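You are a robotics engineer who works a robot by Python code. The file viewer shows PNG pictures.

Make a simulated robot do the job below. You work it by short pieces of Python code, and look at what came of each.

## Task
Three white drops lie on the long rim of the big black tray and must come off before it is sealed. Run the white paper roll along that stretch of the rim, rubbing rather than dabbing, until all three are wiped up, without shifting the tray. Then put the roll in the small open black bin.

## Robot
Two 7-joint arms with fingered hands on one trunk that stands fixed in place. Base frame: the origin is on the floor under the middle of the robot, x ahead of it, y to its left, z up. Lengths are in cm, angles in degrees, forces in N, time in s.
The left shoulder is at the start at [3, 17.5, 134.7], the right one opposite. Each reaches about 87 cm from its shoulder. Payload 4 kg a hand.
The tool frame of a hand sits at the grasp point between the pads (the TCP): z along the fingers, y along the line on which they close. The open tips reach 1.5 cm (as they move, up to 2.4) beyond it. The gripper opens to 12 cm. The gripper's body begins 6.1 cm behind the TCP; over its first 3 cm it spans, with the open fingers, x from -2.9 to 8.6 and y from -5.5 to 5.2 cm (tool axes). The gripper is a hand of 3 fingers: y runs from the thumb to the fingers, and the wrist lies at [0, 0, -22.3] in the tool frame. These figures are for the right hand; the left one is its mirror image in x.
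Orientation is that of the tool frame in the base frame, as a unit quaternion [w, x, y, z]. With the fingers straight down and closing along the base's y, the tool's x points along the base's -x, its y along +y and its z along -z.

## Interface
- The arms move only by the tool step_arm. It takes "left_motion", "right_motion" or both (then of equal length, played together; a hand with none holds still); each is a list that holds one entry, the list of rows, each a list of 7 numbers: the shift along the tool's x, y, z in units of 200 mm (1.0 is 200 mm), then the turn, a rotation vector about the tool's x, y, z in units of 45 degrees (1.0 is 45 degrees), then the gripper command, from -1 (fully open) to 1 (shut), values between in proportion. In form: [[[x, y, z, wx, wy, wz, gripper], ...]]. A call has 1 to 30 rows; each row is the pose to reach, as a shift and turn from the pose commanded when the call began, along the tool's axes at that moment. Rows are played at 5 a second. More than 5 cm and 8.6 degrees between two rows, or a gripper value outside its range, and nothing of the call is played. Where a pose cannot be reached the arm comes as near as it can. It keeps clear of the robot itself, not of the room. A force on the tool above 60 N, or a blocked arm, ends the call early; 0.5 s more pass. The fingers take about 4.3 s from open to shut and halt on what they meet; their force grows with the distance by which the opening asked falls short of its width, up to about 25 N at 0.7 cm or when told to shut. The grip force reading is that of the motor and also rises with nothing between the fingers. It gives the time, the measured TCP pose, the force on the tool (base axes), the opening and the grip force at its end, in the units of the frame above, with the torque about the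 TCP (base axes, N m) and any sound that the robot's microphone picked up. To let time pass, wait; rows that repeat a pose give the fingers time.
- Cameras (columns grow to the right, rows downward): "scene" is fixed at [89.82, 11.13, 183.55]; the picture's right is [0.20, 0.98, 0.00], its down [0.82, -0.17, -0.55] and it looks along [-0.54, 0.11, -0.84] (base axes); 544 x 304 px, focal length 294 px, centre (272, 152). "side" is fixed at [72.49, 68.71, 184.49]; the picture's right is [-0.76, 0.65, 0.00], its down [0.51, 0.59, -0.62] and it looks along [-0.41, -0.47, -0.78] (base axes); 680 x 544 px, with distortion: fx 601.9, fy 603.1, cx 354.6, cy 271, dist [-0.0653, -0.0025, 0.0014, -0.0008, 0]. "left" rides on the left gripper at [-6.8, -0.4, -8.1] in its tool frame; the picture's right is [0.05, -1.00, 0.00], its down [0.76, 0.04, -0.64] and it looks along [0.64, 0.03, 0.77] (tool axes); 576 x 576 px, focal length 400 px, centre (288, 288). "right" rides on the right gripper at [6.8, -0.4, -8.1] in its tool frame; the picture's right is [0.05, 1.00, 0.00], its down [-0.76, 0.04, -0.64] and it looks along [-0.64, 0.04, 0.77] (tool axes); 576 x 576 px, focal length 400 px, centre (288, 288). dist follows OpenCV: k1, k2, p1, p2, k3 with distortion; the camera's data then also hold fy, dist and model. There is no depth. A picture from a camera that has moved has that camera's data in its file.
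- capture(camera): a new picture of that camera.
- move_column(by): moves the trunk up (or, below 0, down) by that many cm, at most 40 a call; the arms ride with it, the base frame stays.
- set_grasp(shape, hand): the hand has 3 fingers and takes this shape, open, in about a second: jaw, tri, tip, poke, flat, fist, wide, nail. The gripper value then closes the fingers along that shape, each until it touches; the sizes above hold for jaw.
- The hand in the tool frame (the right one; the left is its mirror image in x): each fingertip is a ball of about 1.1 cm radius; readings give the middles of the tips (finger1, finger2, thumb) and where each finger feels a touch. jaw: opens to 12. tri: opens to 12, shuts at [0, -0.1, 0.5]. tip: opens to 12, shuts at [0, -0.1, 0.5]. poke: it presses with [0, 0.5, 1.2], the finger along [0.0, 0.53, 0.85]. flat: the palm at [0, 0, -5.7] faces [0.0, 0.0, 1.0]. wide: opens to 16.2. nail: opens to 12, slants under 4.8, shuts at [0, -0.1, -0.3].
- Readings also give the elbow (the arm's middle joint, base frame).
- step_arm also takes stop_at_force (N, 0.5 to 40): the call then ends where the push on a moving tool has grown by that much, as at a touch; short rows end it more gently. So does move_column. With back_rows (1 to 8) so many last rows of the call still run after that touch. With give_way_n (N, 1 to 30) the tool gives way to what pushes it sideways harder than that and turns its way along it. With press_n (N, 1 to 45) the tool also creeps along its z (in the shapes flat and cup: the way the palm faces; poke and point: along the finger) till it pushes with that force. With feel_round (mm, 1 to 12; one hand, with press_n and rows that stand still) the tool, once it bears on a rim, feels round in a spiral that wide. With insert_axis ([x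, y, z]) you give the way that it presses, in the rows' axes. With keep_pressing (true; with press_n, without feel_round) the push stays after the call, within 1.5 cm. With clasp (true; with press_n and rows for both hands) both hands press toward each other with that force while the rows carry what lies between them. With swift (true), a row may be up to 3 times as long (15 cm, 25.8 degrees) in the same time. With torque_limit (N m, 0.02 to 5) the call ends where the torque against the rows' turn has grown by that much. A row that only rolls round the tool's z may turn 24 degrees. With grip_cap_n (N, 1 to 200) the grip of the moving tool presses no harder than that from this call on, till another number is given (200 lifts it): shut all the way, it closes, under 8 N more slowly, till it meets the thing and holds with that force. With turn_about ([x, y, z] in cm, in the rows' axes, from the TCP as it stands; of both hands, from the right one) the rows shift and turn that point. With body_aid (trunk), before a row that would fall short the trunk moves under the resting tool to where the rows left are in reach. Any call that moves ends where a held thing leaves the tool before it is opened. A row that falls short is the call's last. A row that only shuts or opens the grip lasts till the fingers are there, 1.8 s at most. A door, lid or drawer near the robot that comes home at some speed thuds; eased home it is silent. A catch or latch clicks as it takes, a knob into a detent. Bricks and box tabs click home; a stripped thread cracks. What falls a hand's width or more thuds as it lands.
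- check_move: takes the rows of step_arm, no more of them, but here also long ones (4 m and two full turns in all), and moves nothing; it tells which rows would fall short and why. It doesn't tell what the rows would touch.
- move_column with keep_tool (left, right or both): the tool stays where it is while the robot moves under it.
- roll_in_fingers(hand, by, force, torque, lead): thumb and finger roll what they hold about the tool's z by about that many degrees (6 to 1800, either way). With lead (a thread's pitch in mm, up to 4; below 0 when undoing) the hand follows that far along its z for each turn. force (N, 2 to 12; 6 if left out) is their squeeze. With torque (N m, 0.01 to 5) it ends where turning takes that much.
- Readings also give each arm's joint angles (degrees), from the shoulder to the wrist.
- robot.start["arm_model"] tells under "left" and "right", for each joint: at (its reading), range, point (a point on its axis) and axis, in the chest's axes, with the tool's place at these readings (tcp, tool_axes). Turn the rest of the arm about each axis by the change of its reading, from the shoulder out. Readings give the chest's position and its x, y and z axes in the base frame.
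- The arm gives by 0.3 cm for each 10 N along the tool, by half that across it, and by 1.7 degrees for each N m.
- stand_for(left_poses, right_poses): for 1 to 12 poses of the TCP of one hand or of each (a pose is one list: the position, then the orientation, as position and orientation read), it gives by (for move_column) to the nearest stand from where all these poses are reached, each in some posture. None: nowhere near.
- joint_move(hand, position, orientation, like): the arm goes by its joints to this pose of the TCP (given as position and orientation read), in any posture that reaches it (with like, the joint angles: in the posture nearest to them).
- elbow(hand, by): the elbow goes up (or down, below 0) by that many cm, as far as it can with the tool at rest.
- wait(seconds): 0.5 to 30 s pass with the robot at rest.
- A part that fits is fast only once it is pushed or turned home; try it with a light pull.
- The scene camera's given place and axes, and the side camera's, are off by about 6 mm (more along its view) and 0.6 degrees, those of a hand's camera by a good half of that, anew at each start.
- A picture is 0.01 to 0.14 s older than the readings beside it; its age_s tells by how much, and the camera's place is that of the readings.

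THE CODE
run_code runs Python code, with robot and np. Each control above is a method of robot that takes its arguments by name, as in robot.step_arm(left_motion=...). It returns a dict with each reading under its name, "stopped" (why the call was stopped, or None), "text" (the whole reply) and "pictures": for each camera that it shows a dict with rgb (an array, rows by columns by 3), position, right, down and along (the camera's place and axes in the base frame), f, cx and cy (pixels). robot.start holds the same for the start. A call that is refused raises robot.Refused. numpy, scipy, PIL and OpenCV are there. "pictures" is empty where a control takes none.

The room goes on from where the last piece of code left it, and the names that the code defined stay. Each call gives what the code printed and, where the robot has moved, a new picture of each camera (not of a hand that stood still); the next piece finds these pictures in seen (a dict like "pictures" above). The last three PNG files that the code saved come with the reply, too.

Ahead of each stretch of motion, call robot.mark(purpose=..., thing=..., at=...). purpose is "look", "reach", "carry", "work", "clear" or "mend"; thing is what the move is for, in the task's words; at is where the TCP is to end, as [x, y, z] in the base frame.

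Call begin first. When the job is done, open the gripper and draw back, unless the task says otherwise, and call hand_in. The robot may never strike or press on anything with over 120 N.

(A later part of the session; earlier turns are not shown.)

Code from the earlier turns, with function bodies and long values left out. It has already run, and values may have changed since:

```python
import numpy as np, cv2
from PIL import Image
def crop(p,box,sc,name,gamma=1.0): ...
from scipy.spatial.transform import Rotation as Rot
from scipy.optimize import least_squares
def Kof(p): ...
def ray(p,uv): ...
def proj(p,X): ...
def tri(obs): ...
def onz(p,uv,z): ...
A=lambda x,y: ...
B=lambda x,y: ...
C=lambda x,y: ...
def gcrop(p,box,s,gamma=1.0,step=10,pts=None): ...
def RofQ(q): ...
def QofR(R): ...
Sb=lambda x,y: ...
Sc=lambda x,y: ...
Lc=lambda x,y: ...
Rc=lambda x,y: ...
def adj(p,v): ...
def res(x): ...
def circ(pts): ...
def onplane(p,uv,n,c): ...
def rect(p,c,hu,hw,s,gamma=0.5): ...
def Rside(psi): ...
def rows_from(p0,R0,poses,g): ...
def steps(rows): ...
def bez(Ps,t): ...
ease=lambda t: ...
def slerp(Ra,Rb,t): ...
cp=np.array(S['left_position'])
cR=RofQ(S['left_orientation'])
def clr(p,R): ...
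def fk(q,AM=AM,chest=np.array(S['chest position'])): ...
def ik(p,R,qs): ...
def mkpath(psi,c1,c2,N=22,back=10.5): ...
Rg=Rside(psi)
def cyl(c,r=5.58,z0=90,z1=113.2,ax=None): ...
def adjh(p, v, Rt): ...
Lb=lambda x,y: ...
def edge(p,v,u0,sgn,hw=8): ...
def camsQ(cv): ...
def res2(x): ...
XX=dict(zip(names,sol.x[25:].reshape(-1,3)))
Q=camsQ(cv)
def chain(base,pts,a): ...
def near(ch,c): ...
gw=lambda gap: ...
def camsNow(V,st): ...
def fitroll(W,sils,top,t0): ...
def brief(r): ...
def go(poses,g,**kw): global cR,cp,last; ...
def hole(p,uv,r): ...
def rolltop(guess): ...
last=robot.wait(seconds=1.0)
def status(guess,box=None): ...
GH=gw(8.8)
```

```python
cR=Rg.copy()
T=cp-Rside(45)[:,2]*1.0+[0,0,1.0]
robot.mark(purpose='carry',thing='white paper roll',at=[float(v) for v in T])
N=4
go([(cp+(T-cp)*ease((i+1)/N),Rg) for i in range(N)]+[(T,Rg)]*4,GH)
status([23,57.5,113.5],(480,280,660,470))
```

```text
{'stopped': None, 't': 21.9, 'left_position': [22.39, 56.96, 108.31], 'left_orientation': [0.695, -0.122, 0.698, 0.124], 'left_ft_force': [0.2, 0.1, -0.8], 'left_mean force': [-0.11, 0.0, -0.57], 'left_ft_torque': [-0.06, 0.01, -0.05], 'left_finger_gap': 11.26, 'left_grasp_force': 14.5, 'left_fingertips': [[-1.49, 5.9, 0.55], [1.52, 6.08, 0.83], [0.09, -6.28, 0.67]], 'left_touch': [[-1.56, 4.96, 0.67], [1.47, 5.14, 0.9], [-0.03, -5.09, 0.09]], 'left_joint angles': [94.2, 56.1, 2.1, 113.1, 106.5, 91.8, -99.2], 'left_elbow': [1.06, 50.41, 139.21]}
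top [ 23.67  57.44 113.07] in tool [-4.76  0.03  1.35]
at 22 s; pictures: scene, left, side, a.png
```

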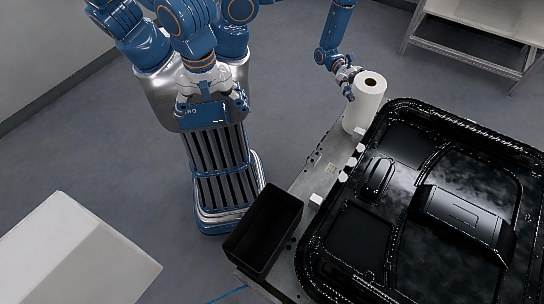

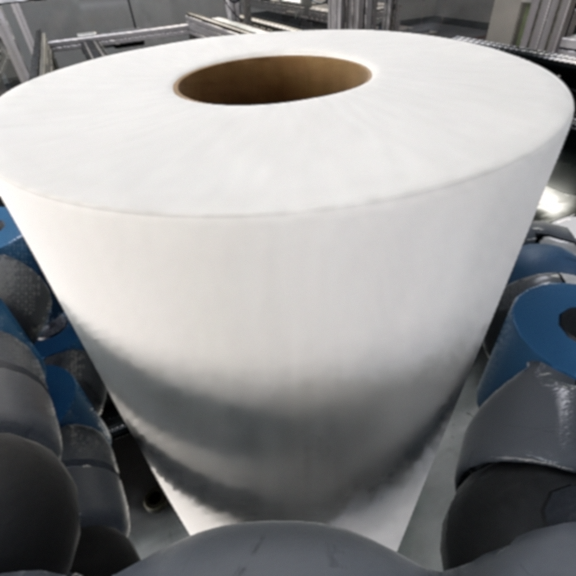

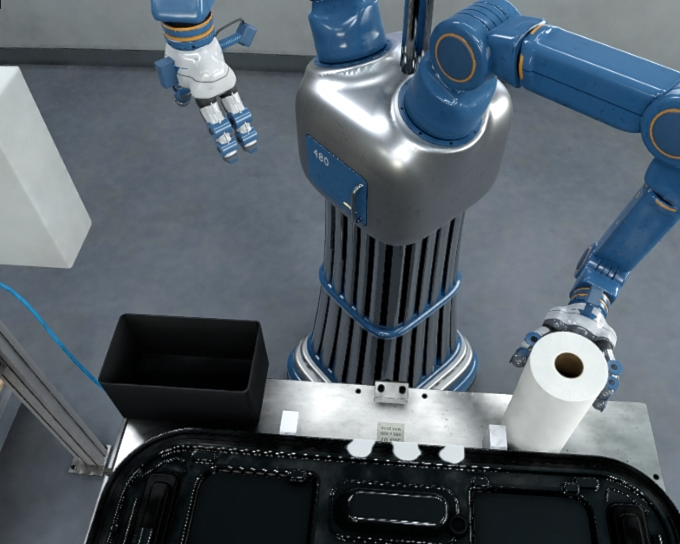

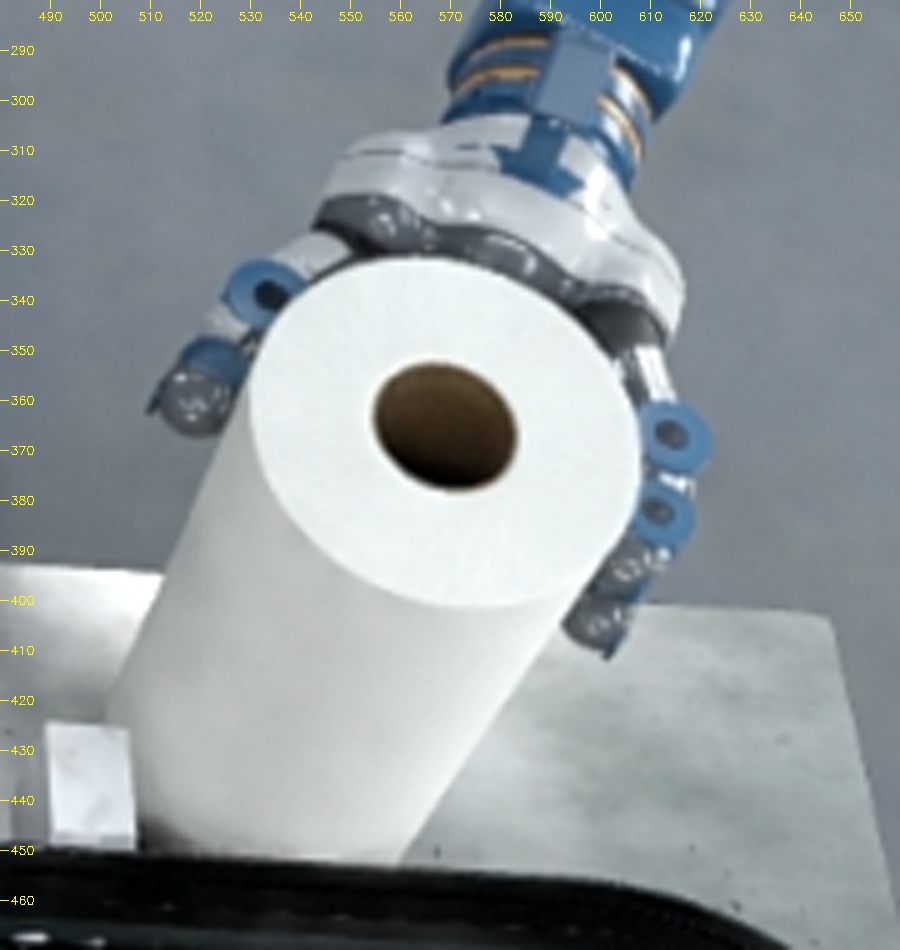

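```python
T=cp-Rg[:,2]*0.6+[0,0,2.5]
robot.mark(purpose='carry',thing='white paper roll',at=[float(v) for v in T])
N=5
go([(cp+(T-cp)*ease((i+1)/N),Rg) for i in range(N)]+[(T,Rg)]*3,GH,grip_cap_n=21)
top=status([23.1,57.2,115.5],(480,270,670,470))
```

```text
{'stopped': None, 't': 24.0, 'left_position': [21.8, 56.6, 110.8], 'left_orientation': [0.695, -0.122, 0.698, 0.124], 'left_ft_force': [-0.4, 0.4, -2.3], 'left_mean force': [0.29, 0.0, -1.84], 'left_ft_torque': [-0.02, 0.0, 0.0], 'left_finger_gap': 9.64, 'left_grasp_force': 20.4, 'left_fingertips': [[-1.51, 5.28, 0.49], [1.55, 5.43, 0.68], [-0.02, -5.73, 0.44]], 'left_touch': [[-1.47, 4.46, 0.57], [1.45, 4.59, 0.72], [0.06, -4.77, 0.12]], 'left_joint angles': [94.8, 51.7, 1.7, 117.2, 105.9, 92.2, -98.8], 'left_elbow': [1.07, 50.13, 141.8]}
top [ 22.9   57.02 115.56] in tool [-4.76  0.03  1.16]
at 24 s; pictures: scene, left, side, a.png
```

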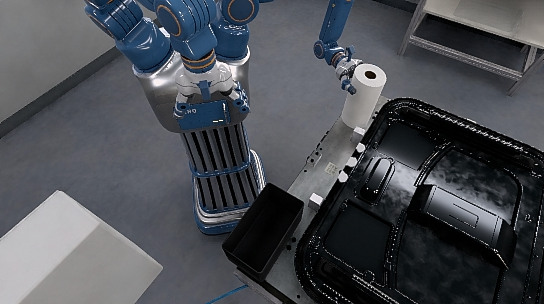

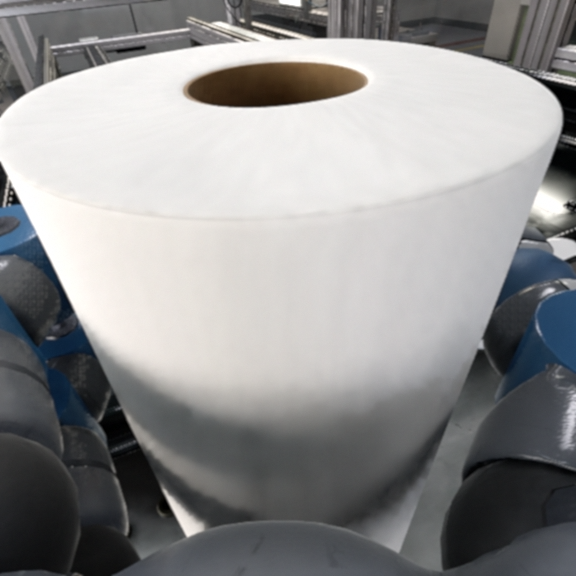

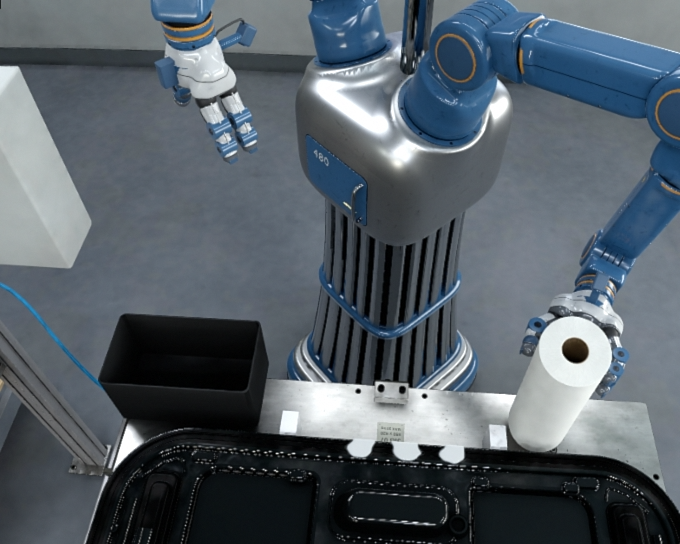

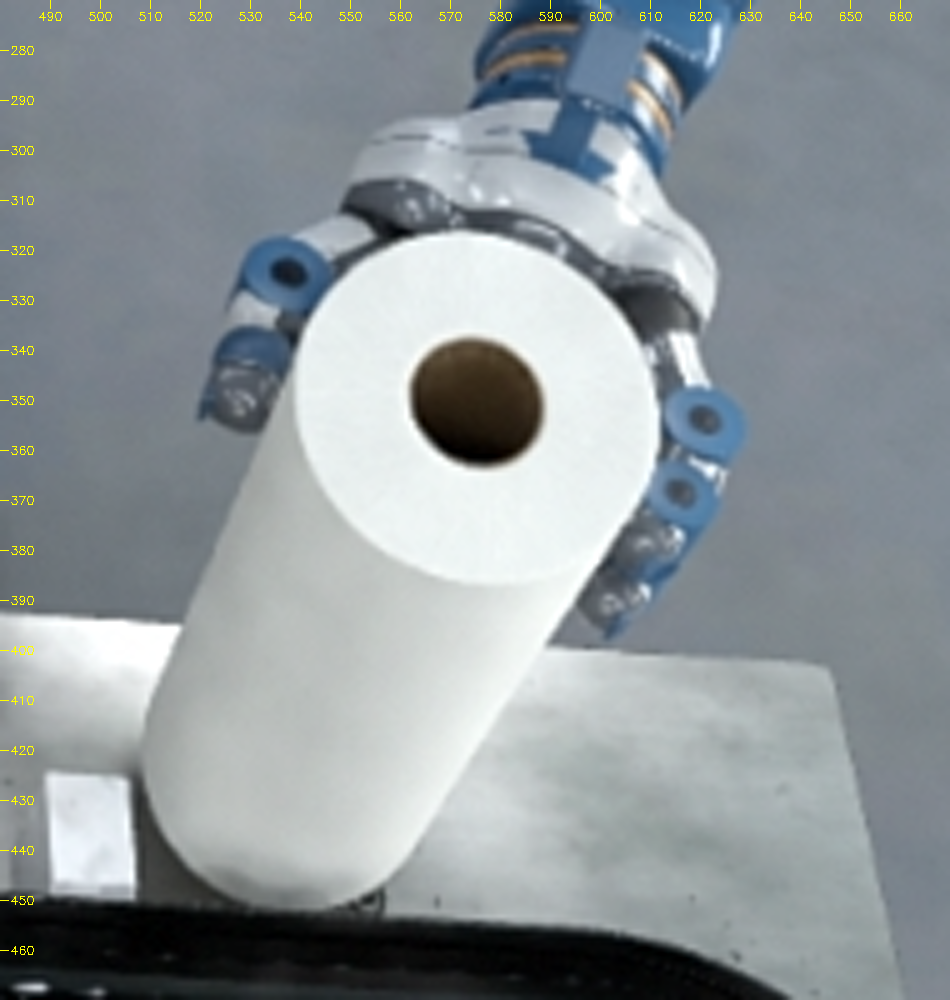

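```python
V4=dict(seen);st4=last;W=camsNow(V4,st4);R4=RofQ(st4['left_orientation']);p4=np.array(st4['left_position'])
Sa=lambda x,y:(480+x/5,270+y/5)
ptsS=np.array([(onz(W['side'],Sa(*q),top[2])-p4)@R4 for q in[(295,390),(335,290),(460,229),(570,262),(640,340),(660,420),(610,545),(510,583),(400,555),(325,480)]])
ptsL=np.array([(onz(W['left'],q,top[2])-p4)@R4 for q in[(0,125),(100,66),(250,42),(400,42),(520,73),(562,120),(500,175),(380,206),(230,221),(80,203)]])
def ell(pts):
    s=least_squares(lambda v:(np.hypot((pts[:,1]-v[0])/v[2],(pts[:,2]-v[1])/v[3])-1)*5,[0,1,5,5.6]);return s.x.round(2),np.abs(s.fun).max().round(2)
print(ell(ptsS),ell(ptsL))
def model(topc,ax,Rt,a=5.05,b=5.6,hs=(0,23.1)):
    y=Rt[:,1]-ax*(Rt[:,1]@ax);y/=np.linalg.norm(y);z=np.cross(y,ax);t=np.radians(np.arange(0,360,5))
    return np.vstack([topc-h*ax+np.outer(np.cos(t)*a,y)+np.outer(np.sin(t)*b,z) for h in hs])
e=ell(ptsS)[0]
M=model(top,np.array([0,0,1.]),R4,e[2],e[3])
Image.fromarray(gcrop(W['side'],(480,290,650,470),6,0.9,10,pts=proj(W['side'],M))).save('a.png')
Image.fromarray(gcrop(W['scene'],(315,50,405,145),10,0.9,10,pts=proj(W['scene'],M))).save('b.png')
Image.fromarray(gcrop(W['left'],(0,0,576,576),2,1,50,pts=proj(W['left'],model(top,np.array([0,0,1.]),R4,e[2],e[3],(0,5,10,16,23.1))))).save('c.png')
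# hump top edge: plane from the side picture, rays from the earlier hand picture
u=(XX['d3']-XX['d1']);u[2]=0;u/=np.linalg.norm(u);w=np.array([-u[1],u[0],0]);D2=XX['d2']
def line2(camA,a1,a2,camB,bs):
    o,d1=ray(camA,a1);n=np.cross(d1,ray(camA,a2)[1]);out=[]
    for q in bs:
        X=onplane(camB,q,n,n@o);out.append(np.round([(X-D2)@u,(X-D2)@w,X[2]],2))
    return out
print('hump',line2(Q['side'],A(115,607),A(350,622),Q['l1'],[Lb(160,55),Lb(350,8)]))
print('rim edge',line2(Q['side'],Sc(10,410),Sc(1300,497),Q['l1'],[Lb(120,450),Lb(420,352),Lb(740,245)]))
for k in('d1','d3','k1a','k1b','k2a','k2b','bin1','bin2'):print(k,np.round([(XX[k]-D2)@u,(XX[k]-D2)@w,XX[k][2]],2))
Image.fromarray(rect(Q['side'],D2,24,11,28,0.6)).save('d.png')
```

```text
(array([0.07, 0.98, 4.77, 5.65]), np.float64(0.08)) (array([0.21, 0.45, 4.69, 4.95]), np.float64(0.29))
hump [array([ 1.13,  7.65, 99.56]), array([ 6.27,  7.68, 99.58])]
rim edge [array([-6.68, -1.27, 96.66]), array([ 0.18, -1.24, 96.75]), array([ 8.43, -1.18, 96.89])]
d1 [-6.97  0.   96.78]
d3 [ 6.98  0.   96.81]
k1a [-12.96  -5.24  96.27]
k1b [-15.46  -5.25  96.37]
k2a [19.6  -5.55 96.08]
k2b [17.03 -5.55 96.05]
bin1 [ 24.69 -17.68 102.53]
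bin2 [ 24.47  -5.37 102.32]
at 24 s; pictures: b.png, c.png, d.png
```

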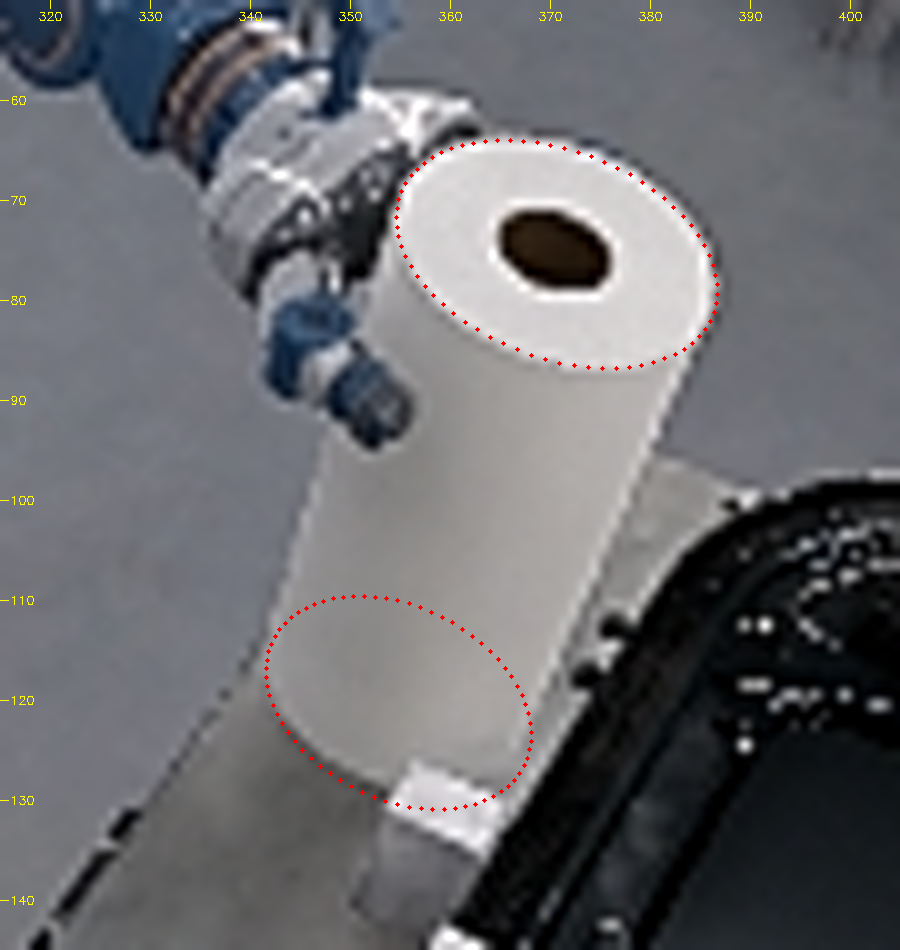

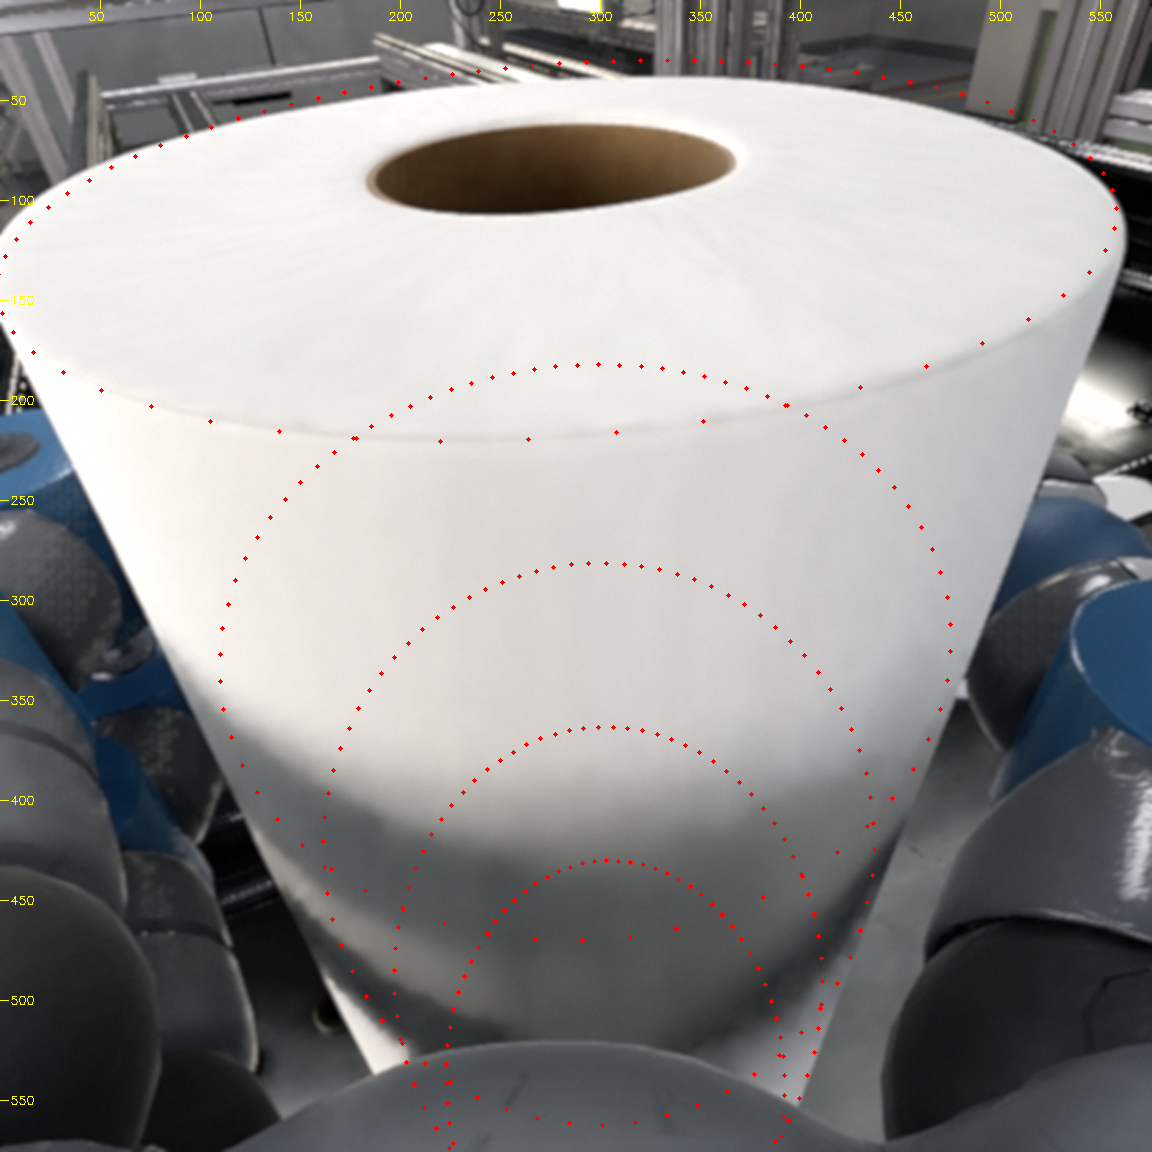

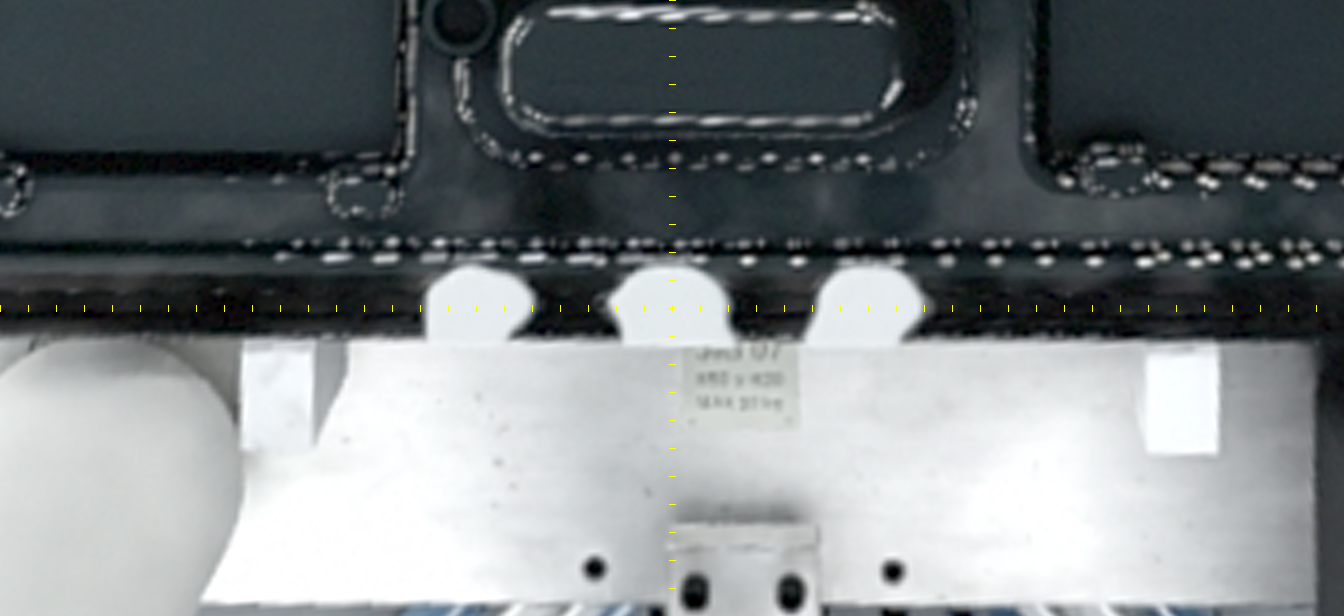

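View /workdir/runs/start0/a.png

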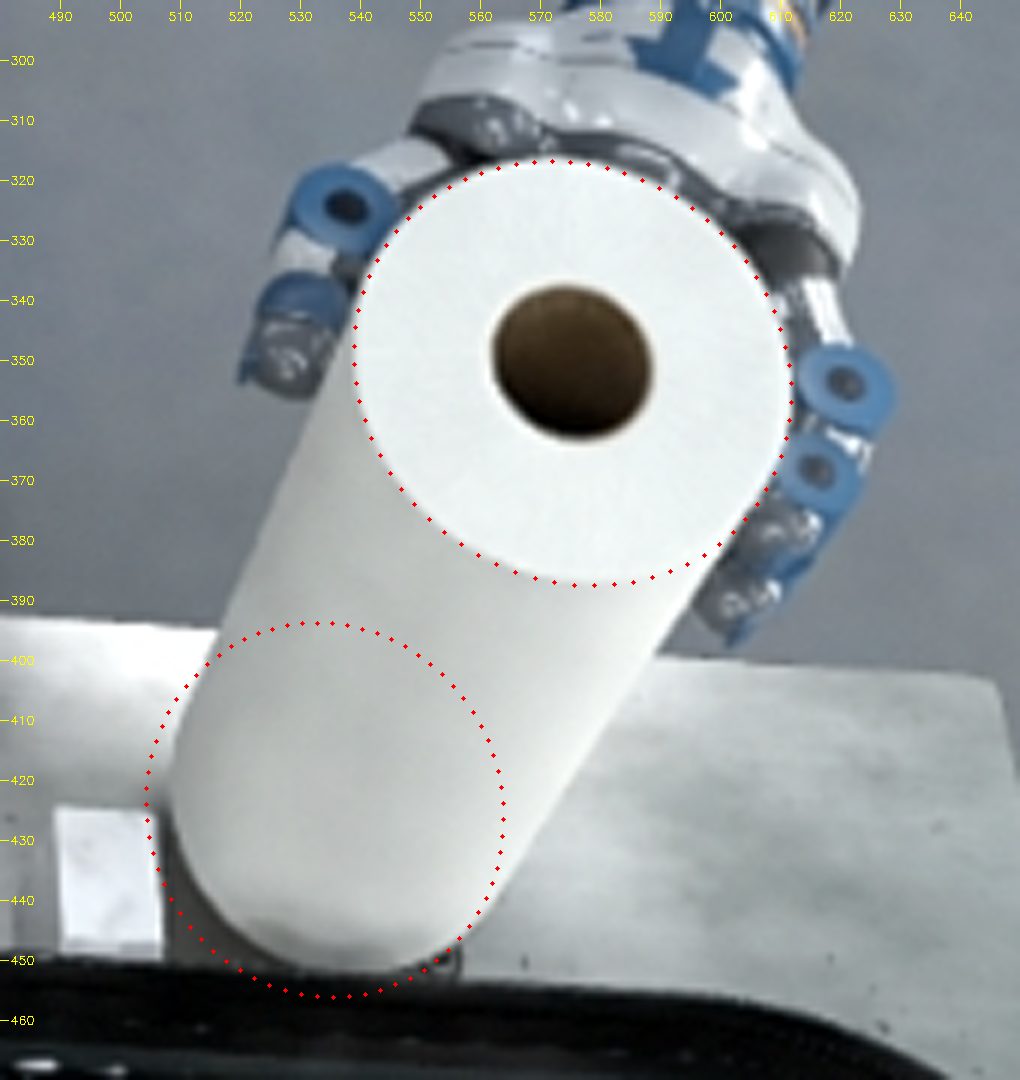

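```python
uw=lambda X:np.round([(X-D2)@u,(X-D2)@w,X[2]],2)
t=tri([(Q['side'],C(686,556)),(Q['scene'],Sb(633,965)),(Q['l1'],Lb(745,103)),(Q['right'],Rc(967,410))]);print('boss',uw(t[0]),t[1])
print('plinth',line2(Q['side'],A(110,573),A(350,590),Q['l1'],[Lb(130,255),Lb(490,148),Lb(135,280),Lb(495,180)]))
Image.fromarray(gcrop(Q['l1'],(0,180,200,320),6,0.55,10)).save('a.png')
Image.fromarray(np.vstack([rect(Q[k],D2,44,8,16,0.5) for k in('side','left','l1','right','scene')])).save('b.png')
# tilt from the outline of the roll's foot
def fitfoot(W,top,Rt,pts,a=4.77,b=5.62):
    def f(v):
        ax=np.array([v[0],v[1],1.]);ax/=np.linalg.norm(ax);c=top-23.1*ax
        y=Rt[:,1]-ax*(Rt[:,1]@ax);y/=np.linalg.norm(y);z=np.cross(y,ax);r=[]
        for cam,uv in pts:
            X=onplane(W[cam],uv,ax,ax@c)-c;r.append((np.hypot(X@y/a,X@z/b)-1)*5)
        return r
    s=least_squares(f,[0,0]);ax=np.r_[s.x,1];return ax/np.linalg.norm(ax),np.round(s.fun,2)
pts=[('side',(480+x/6,290+y/6)) for x,y in[(173,810),(190,880),(240,940),(330,975),(420,960),(480,918)]]+[('scene',(315+x/10,50+y/10)) for x,y in[(275,690),(310,745),(380,793),(535,745)]]
ax,f=fitfoot(W,top,R4,pts);print(ax,f,'axis in tool',ax@R4,'foot in tool',(top-23.1*ax-p4)@R4,uw(top-23.1*ax))
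```

```text
boss [16.03  4.6  96.18] [array([-1.6, -0.7]), array([ 0.1, -0.3]), array([-0.4,  3.1]), array([2.3, 1.5])]
plinth [array([-1.18,  5.12, 96.68]), array([ 8.6 ,  5.14, 96.85]), array([-1.1 ,  4.95, 96.19]), array([ 8.74,  4.91, 96.19])]
[ 0.03092499 -0.00754775  0.99949321] [-0.14 -0.04 -0.09 -0.2  -0.24 -0.15 -0.17 -0.04  0.28  0.41] axis in tool [-0.99964005 -0.01416264  0.02278561] foot in tool [18.32747123  0.36176201  0.6334228 ] [-21.81  -8.06  92.47]
at 24 s; pictures: a.png, b.png
```

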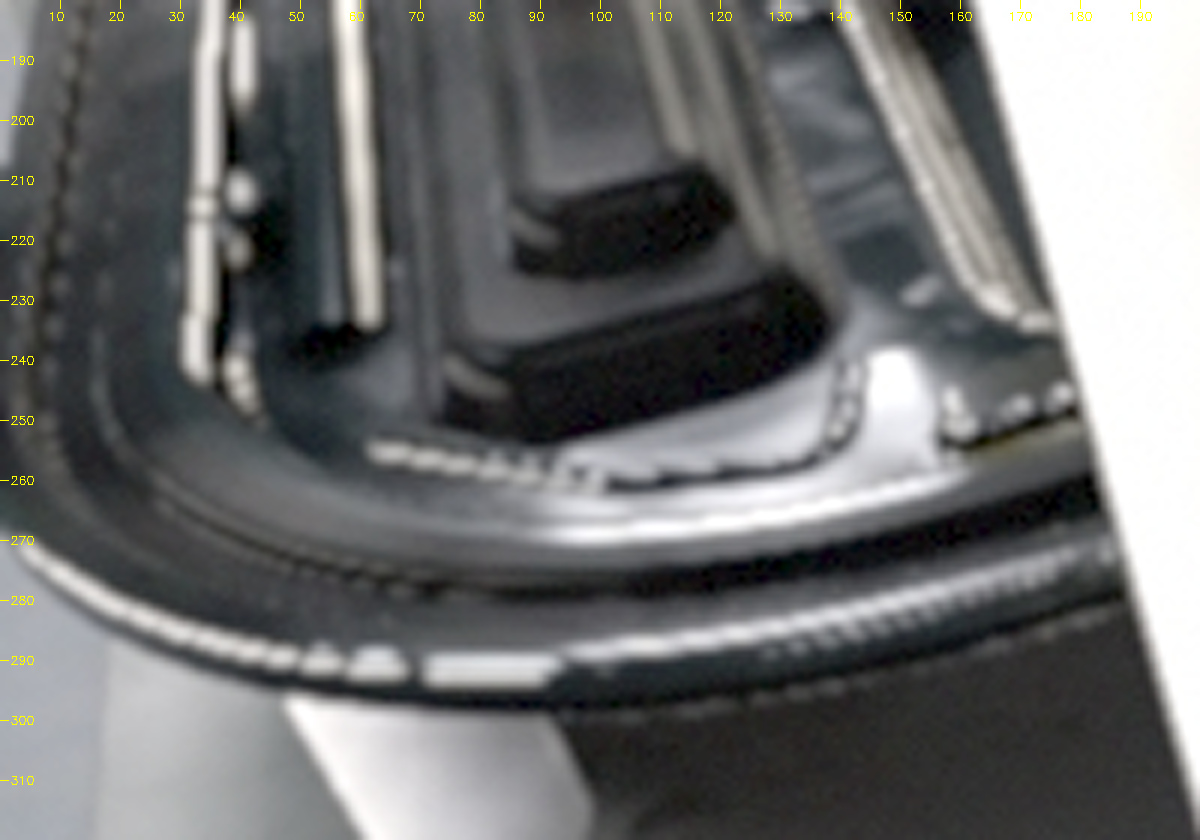

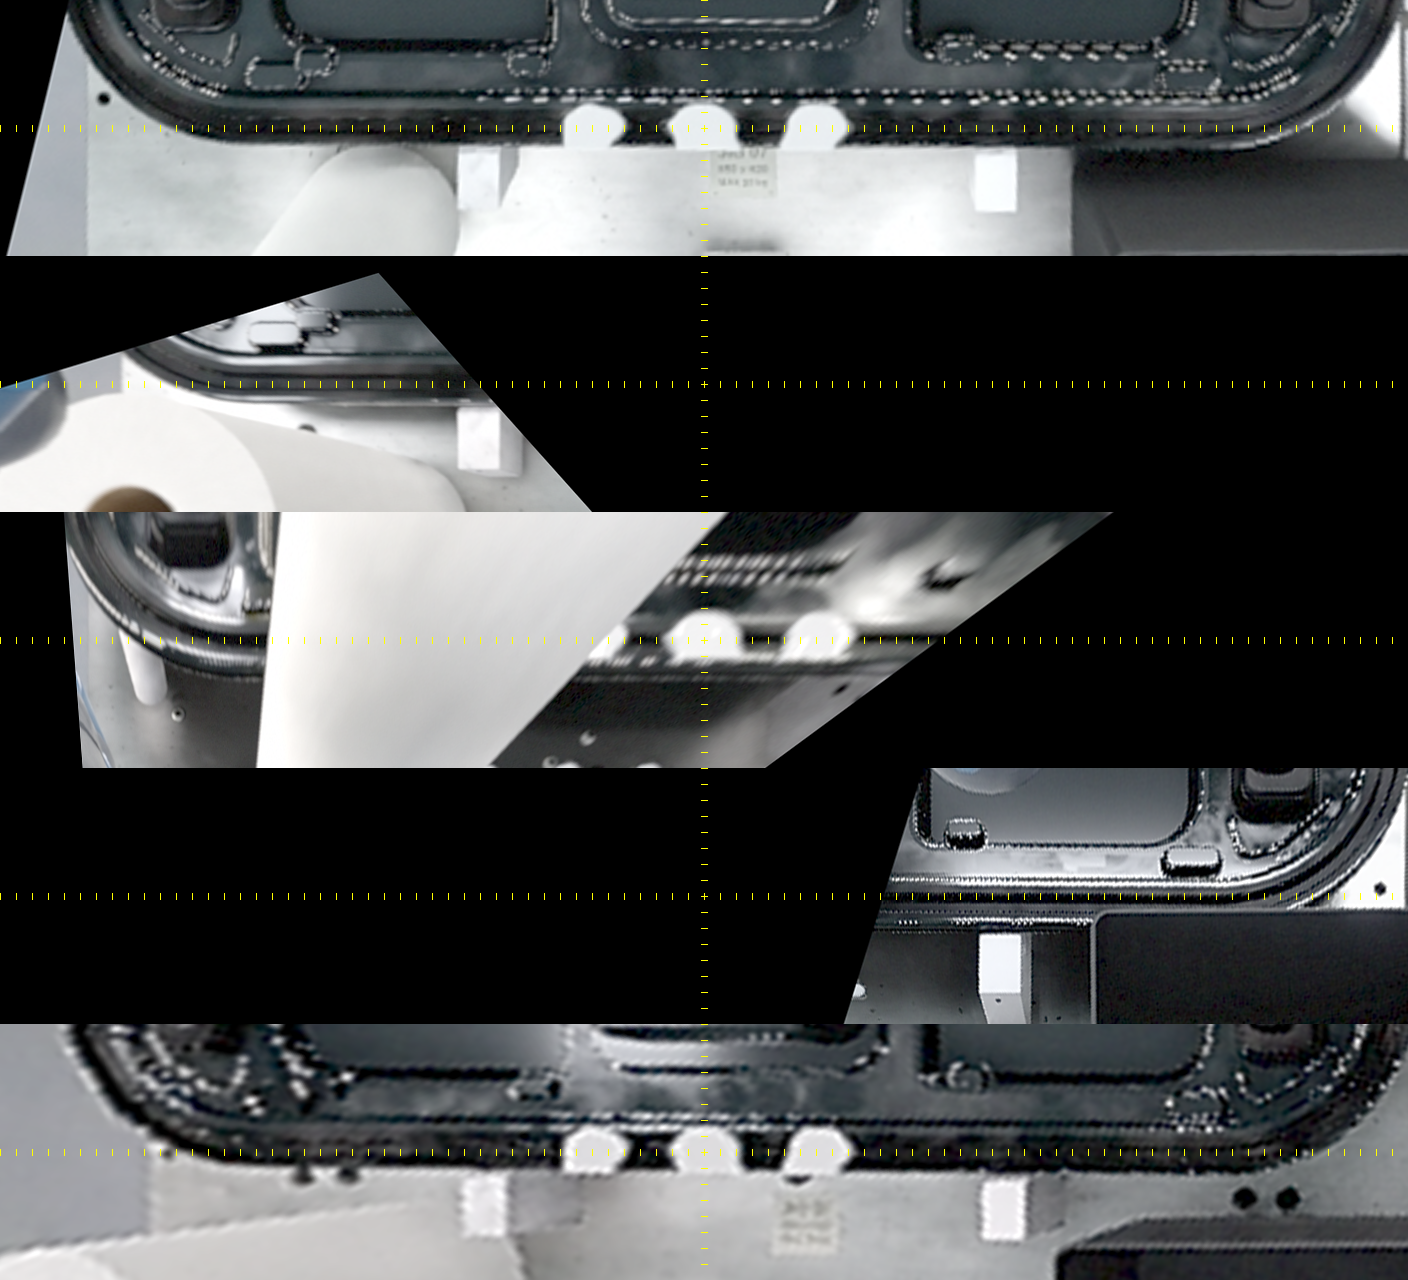

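```python
axT=ax@R4;footT=(top-23.1*ax-p4)@R4
def Rhold(psi):
    R=Rside(psi);a=R@axT;v=np.cross(a,[0,0,1.]);return Rot.from_rotvec(v).as_matrix()@R
def at(uu,ww,zf,psi):
    R=Rhold(psi);F=D2+uu*u+ww*w;F=np.r_[F[:2],zf];return F-R@footT,R
PW=38;WW=-0.9
E,RE=at(-7.6,WW,98.0,PW)
N=16;poses=[]
for i in range(N):
    t=(i+1)/N
    s=ease(np.clip((t-.28)/.72,0,1));h=ease(min(t/.48,1))
    p=cp+(E-cp)*s;p[2]=cp[2]+(E[2]+1.4-cp[2])*h-1.4*ease(np.clip((t-.7)/.3,0,1))
    poses.append((p,slerp(cR,RE,s)))
print([uw(p+R@footT).round(1).tolist() for p,R in poses],steps(rows_from(cp,cR,poses,GH)))
t=robot.check_move(left_motion=[rows_from(cp,cR,poses+[at(-7.6,WW,96,PW),at(0,WW,96,PW),at(11,WW,96,PW)],GH)])['text'];print(t)
if t.startswith('every row'):
    robot.mark(purpose='carry',thing='white paper roll',at=[float(v) for v in at(-7.6,WW,96.7,PW)[0]])
    go(poses,GH)
    if not last['stopped']:
        go([at(-7.6,WW,z,PW) for z in np.arange(97.7,95.9,-0.2)],GH,stop_at_force=2.5)
    top=status(cp+[1,.5,4.8],(400,310,600,490))
```

```text
[[-21.8, -8.0, 92.8], [-21.8, -8.0, 93.6], [-21.8, -8.0, 94.8], [-21.8, -8.0, 96.1], [-21.7, -7.9, 97.4], [-21.1, -7.6, 98.5], [-20.0, -7.1, 99.2], [-18.6, -6.4, 99.4], [-17.0, -5.6, 99.4], [-15.1, -4.7, 99.4], [-13.3, -3.7, 99.4], [-11.5, -2.9, 99.3], [-10.0, -2.1, 99.0], [-8.7, -1.5, 98.5], [-7.9, -1.0, 98.2], [-7.6, -0.9, 98.0]] (np.float64(2.03), np.float64(2.34))
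every row is in reach
left fingertips at the last pose, as now bent (base frame): [[46.8, 42.8, 115.6], [46.9, 43.0, 112.6], [53.6, 34.1, 114.2]]
{'stopped': None, 't': 28.4, 'left_position': [36.57, 51.45, 116.37], 'left_orientation': [0.676, -0.231, 0.661, 0.228], 'left_ft_force': [0.9, -0.6, -1.4], 'left_ft_torque': [-0.02, 0.03, -0.01], 'left_finger_gap': 9.33, 'left_grasp_force': 19.3, 'left_fingertips': [[-1.51, 5.28, 0.49], [1.6, 5.44, 0.59], [0.05, -5.57, 0.4]], 'left_touch': [[-1.5, 4.54, 0.6], [1.55, 4.57, 0.71], [-0.01, -4.75, 0.12]], 'left_joint angles': [77.0, 49.6, 20.1, 133.7, 149.8, 97.1, -119.8], 'left_elbow': [10.03, 49.09, 143.65]}
{'stopped': "stopped in row 8 (left hand): the force on the tool changed by as much as was asked; the commanded pose now lies on the row's line, as far along as the tool got", 't': 30.5, 'left_position': [36.44, 51.48, 115.05], 'left_orientation': [0.677, -0.23, 0.661, 0.228], 'left_ft_force': [-0.5, -0.3, -1.4], 'left_ft_torque': [-0.01, 0.06, 0.0], 'left_finger_gap': 9.33, 'left_grasp_force': 20.0, 'left_fingertips': [[-1.51, 5.28, 0.49], [1.41, 5.38, 0.61], [0.05, -5.57, 0.4]], 'left_touch': [[-1.5, 4.57, 0.6], [1.55, 4.65, 0.75], [0.02, -4.68, 0.08]], 'left_joint angles': [76.6, 52.1, 19.0, 131.9, 148.8, 97.7, -119.9], 'left_elbow': [10.47, 49.2, 142.35], 'stopped in row 8 (left hand)': "the force on the tool changed by as much as was asked; the commanded pose now lies on the row's line, as far along as the tool got"}
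top [ 37.26  52.14 119.75] in tool [-4.68 -0.03  1.15]
at 30 s; pictures: scene, left, side, a.png
```

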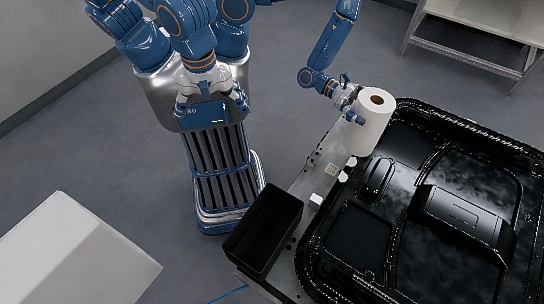

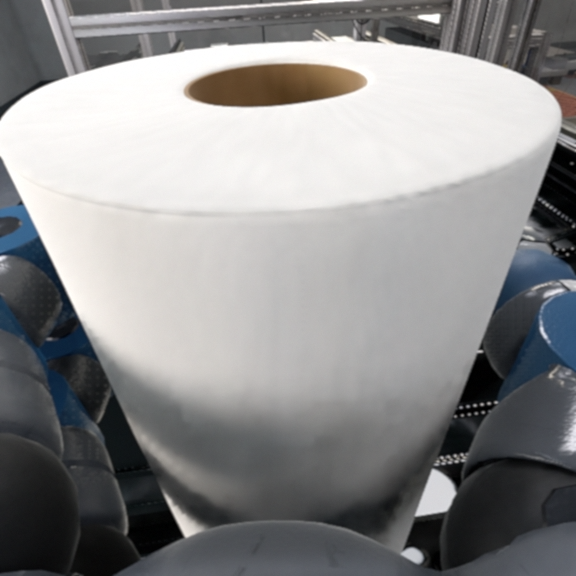

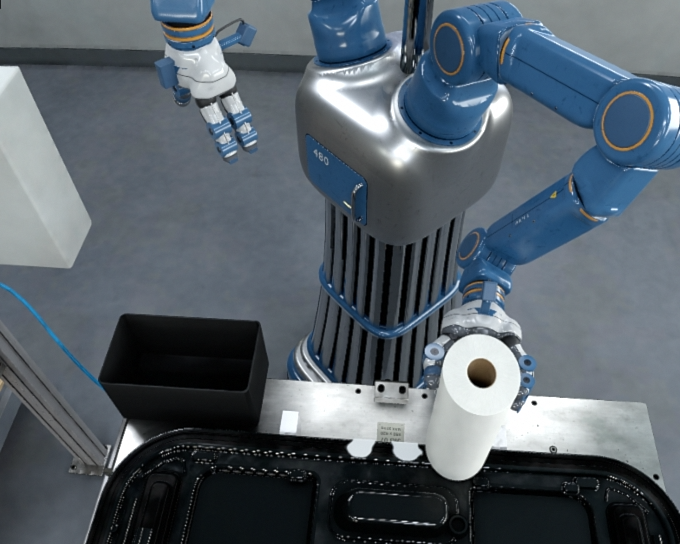

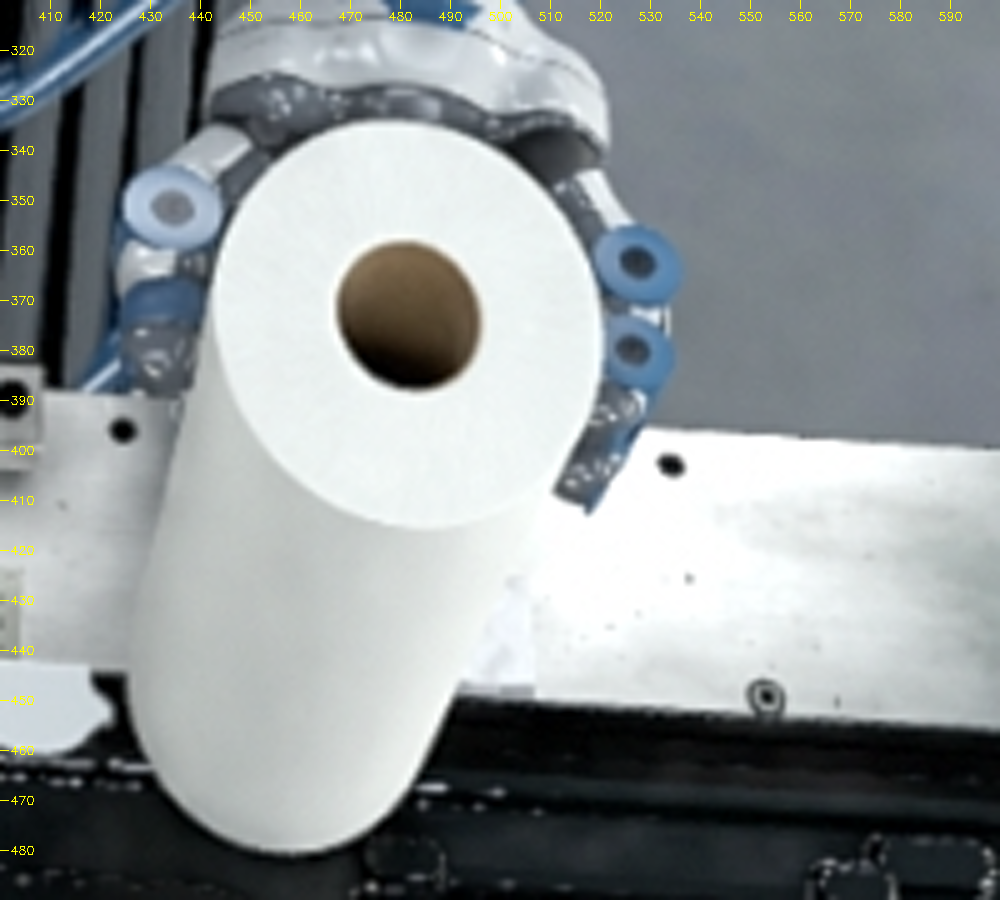

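```python
RW=Rhold(PW);cR=RW.copy()
cp=np.r_[at(-7.6,WW,96.7,PW)[0][:2],cp[2]]
dn=[float(v) for v in RW.T@np.array([0,0,-1.])]
robot.mark(purpose='work',thing='three white drops on the long rim of the big black tray',at=[float(v) for v in at(10.5,WW,96.6,PW)[0]])
p0=cp.copy()
try:
    go([(cp+u*0.05,RW),(cp+u*0.15,RW)],GH,press_n=5,insert_axis=dn,keep_pressing=True)
    print('moved',(cp-p0)@u,(cp-p0)@w,(cp-p0)[2])
    if abs((cp-p0)@w)<0.3 and not last['stopped']:
        s0=cp.copy();cR=RW.copy();Ls=10.5-uw(s0+RW@footT)[0];N=22
        go([(s0+u*Ls*(0.5*ease((i+1)/N)+0.5*(i+1)/N),RW) for i in range(N)],GH,press_n=5,insert_axis=dn,keep_pressing=True)
except robot.Refused as e:
    print('refused',e)
top=status(cp+[1,.5,4.8],(280,310,520,490))
```

```text
{'stopped': None, 't': 31.3, 'left_position': [36.54, 51.36, 114.96], 'left_orientation': [0.677, -0.231, 0.661, 0.228], 'left_ft_force': [-1.2, 0.6, 2.6], 'left_still pressing with': 5, 'left_ft_torque': [0.01, -0.02, -0.02], 'left_finger_gap': 9.33, 'left_grasp_force': 18.9, 'left_fingertips': [[-1.51, 5.28, 0.49], [1.41, 5.38, 0.61], [0.05, -5.57, 0.4]], 'left_touch': [[-1.41, 4.45, 0.55], [1.54, 4.6, 0.71], [0.01, -4.7, 0.09]], 'left_joint angles': [76.5, 52.2, 19.1, 131.8, 148.9, 97.8, -119.9], 'left_elbow': [10.92, 48.97, 142.12]}
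moved 0.12757488186152094 -0.15248890712940072 -0.09000000000000341
{'stopped': None, 't': 36.2, 'left_position': [49.46, 38.75, 114.97], 'left_orientation': [0.677, -0.229, 0.66, 0.229], 'left_ft_force': [-1.0, -0.2, 2.6], 'left_still pressing with': 5, 'left_ft_torque': [-0.05, -0.03, -0.03], 'left_finger_gap': 9.14, 'left_grasp_force': 11.8, 'left_fingertips': [[-1.56, 5.33, 0.49], [1.62, 5.54, 0.63], [0.02, -5.68, 0.28]], 'left_touch': [[-1.44, 4.58, 0.6], [1.56, 4.63, 0.67], [-0.06, -4.8, -0.03]], 'left_joint angles': [58.9, 67.9, 34.2, 124.8, 165.1, 105.3, -139.2], 'left_elbow': [21.19, 45.61, 135.13]}
top [ 50.03  39.26 119.59] in tool [-4.6   0.02  0.87]
at 36 s; pictures: scene, left, side, a.png
```

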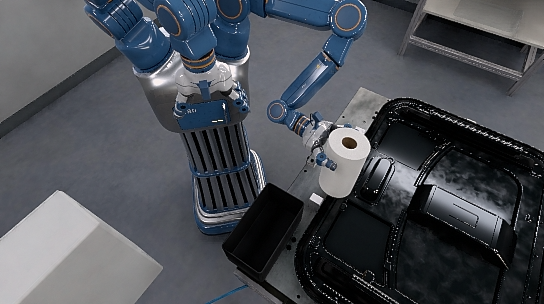

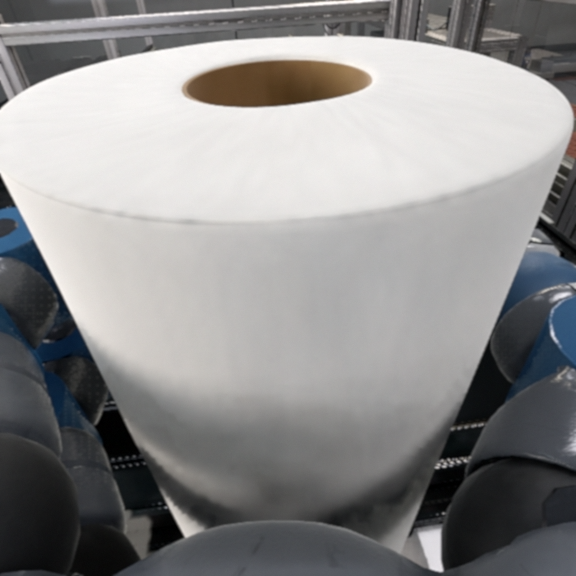

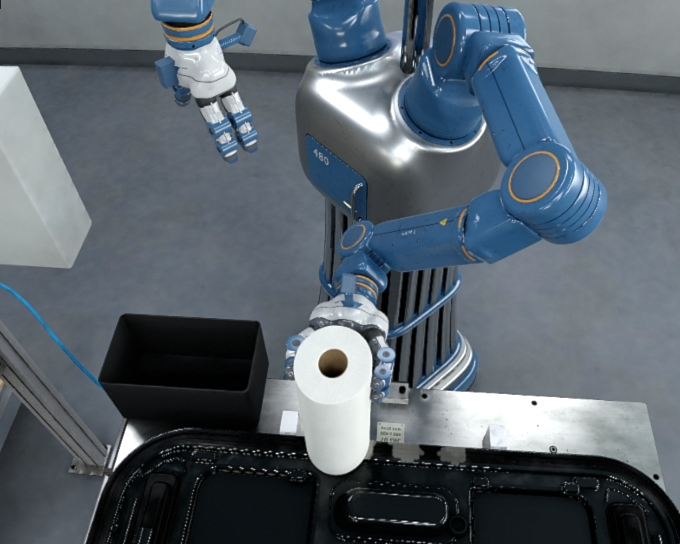

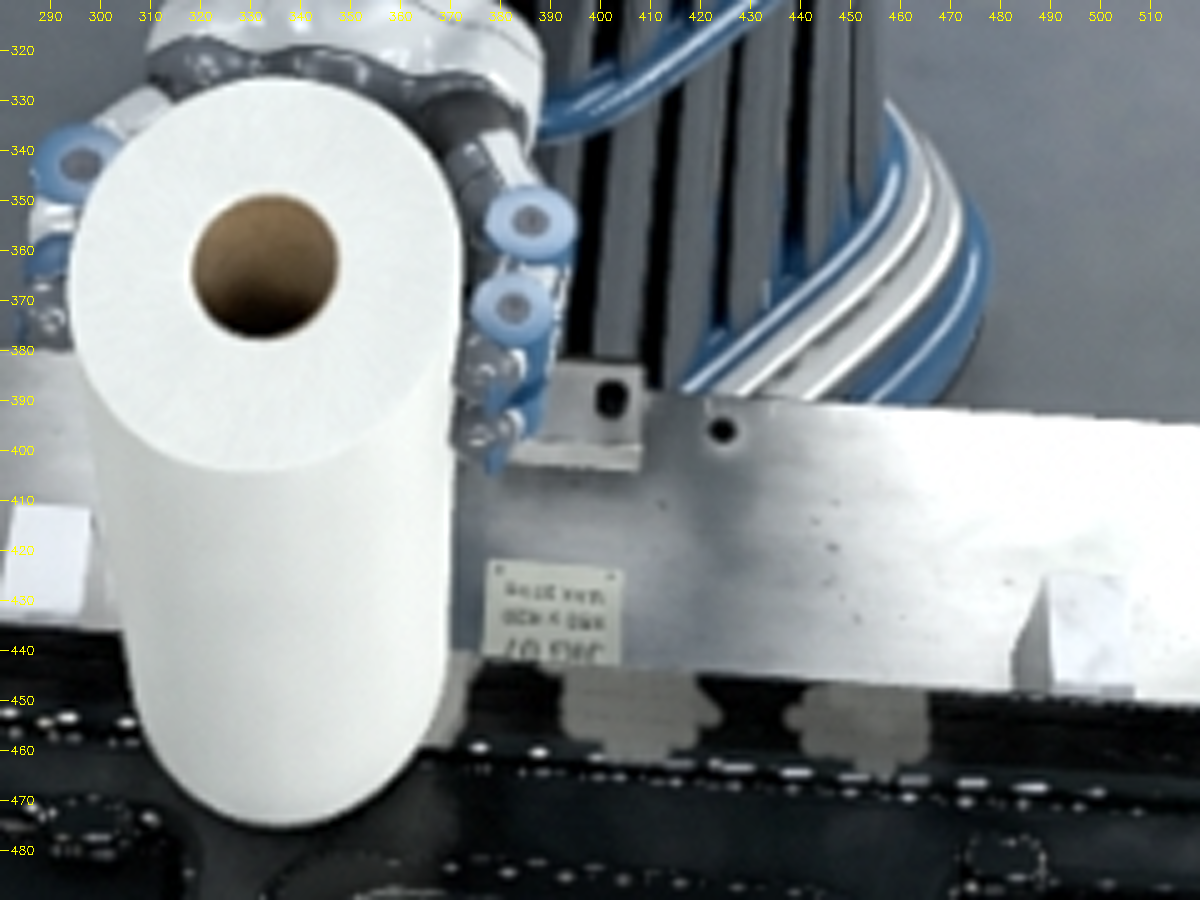

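```python
GH=gw(7.5)
def stroke(u1,psi0,psi1,N=22,F=6):
    global cR
    R0=Rhold(psi0);cR=R0.copy()
    f0=uw(cp+R0@footT);poses=[]
    for i in range(N):
        s=0.5*ease((i+1)/N)+0.5*(i+1)/N
        poses.append(at(f0[0]+(u1-f0[0])*s,f0[1]+(WW-f0[1])*s,f0[2],psi0+(psi1-psi0)*s))
    return go(poses,GH,press_n=F,insert_axis=dn,keep_pressing=True,grip_cap_n=19)
robot.mark(purpose='work',thing='three white drops on the long rim of the big black tray',at=[float(v) for v in at(-10.5,WW,96.6,32)[0]])
stroke(-10.5,38,32)
if not last['stopped']:
    robot.mark(purpose='work',thing='three white drops on the long rim of the big black tray',at=[float(v) for v in at(15,WW,96.6,22)[0]])
    stroke(15,32,22,N=26)
top=status(cp+[1,.5,4.8],(250,310,490,490))
```

```text
{'stopped': None, 't': 41.0, 'left_position': [34.43, 53.57, 114.84], 'left_orientation': [0.689, -0.196, 0.671, 0.191], 'left_ft_force': [1.4, -1.3, 3.7], 'left_still pressing with': 6, 'left_ft_torque': [-0.14, -0.09, -0.01], 'left_finger_gap': 8.63, 'left_grasp_force': 19.0, 'left_fingertips': [[-1.47, 5.23, 0.48], [1.5, 5.35, 0.6], [0.0, -5.58, 0.34]], 'left_touch': [[-1.47, 4.38, 0.45], [1.53, 4.5, 0.61], [0.06, -4.67, -0.06]], 'left_joint angles': [82.0, 49.6, 16.1, 129.0, 137.3, 91.6, -113.9], 'left_elbow': [7.6, 49.71, 143.35]}
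{'stopped': None, 't': 46.7, 'left_position': [52.3, 35.97, 114.91], 'left_orientation': [0.704, -0.138, 0.684, 0.133], 'left_ft_force': [-1.4, 1.3, 2.7], 'left_still pressing with': 6, 'left_ft_torque': [0.0, -0.02, 0.01], 'left_finger_gap': 8.77, 'left_grasp_force': 18.9, 'left_fingertips': [[-1.47, 5.28, 0.57], [1.63, 5.35, 0.61], [0.03, -5.5, 0.34]], 'left_touch': [[-1.54, 4.58, 0.59], [1.59, 4.44, 0.6], [-0.08, -4.7, 0.08]], 'left_joint angles': [55.3, 62.7, 27.0, 123.6, 156.7, 92.7, -131.5], 'left_elbow': [22.0, 44.87, 138.16]}
top [ 52.97  36.26 119.53] in tool [-4.6  -0.04  0.85]
at 47 s; pictures: scene, left, side, a.png
```

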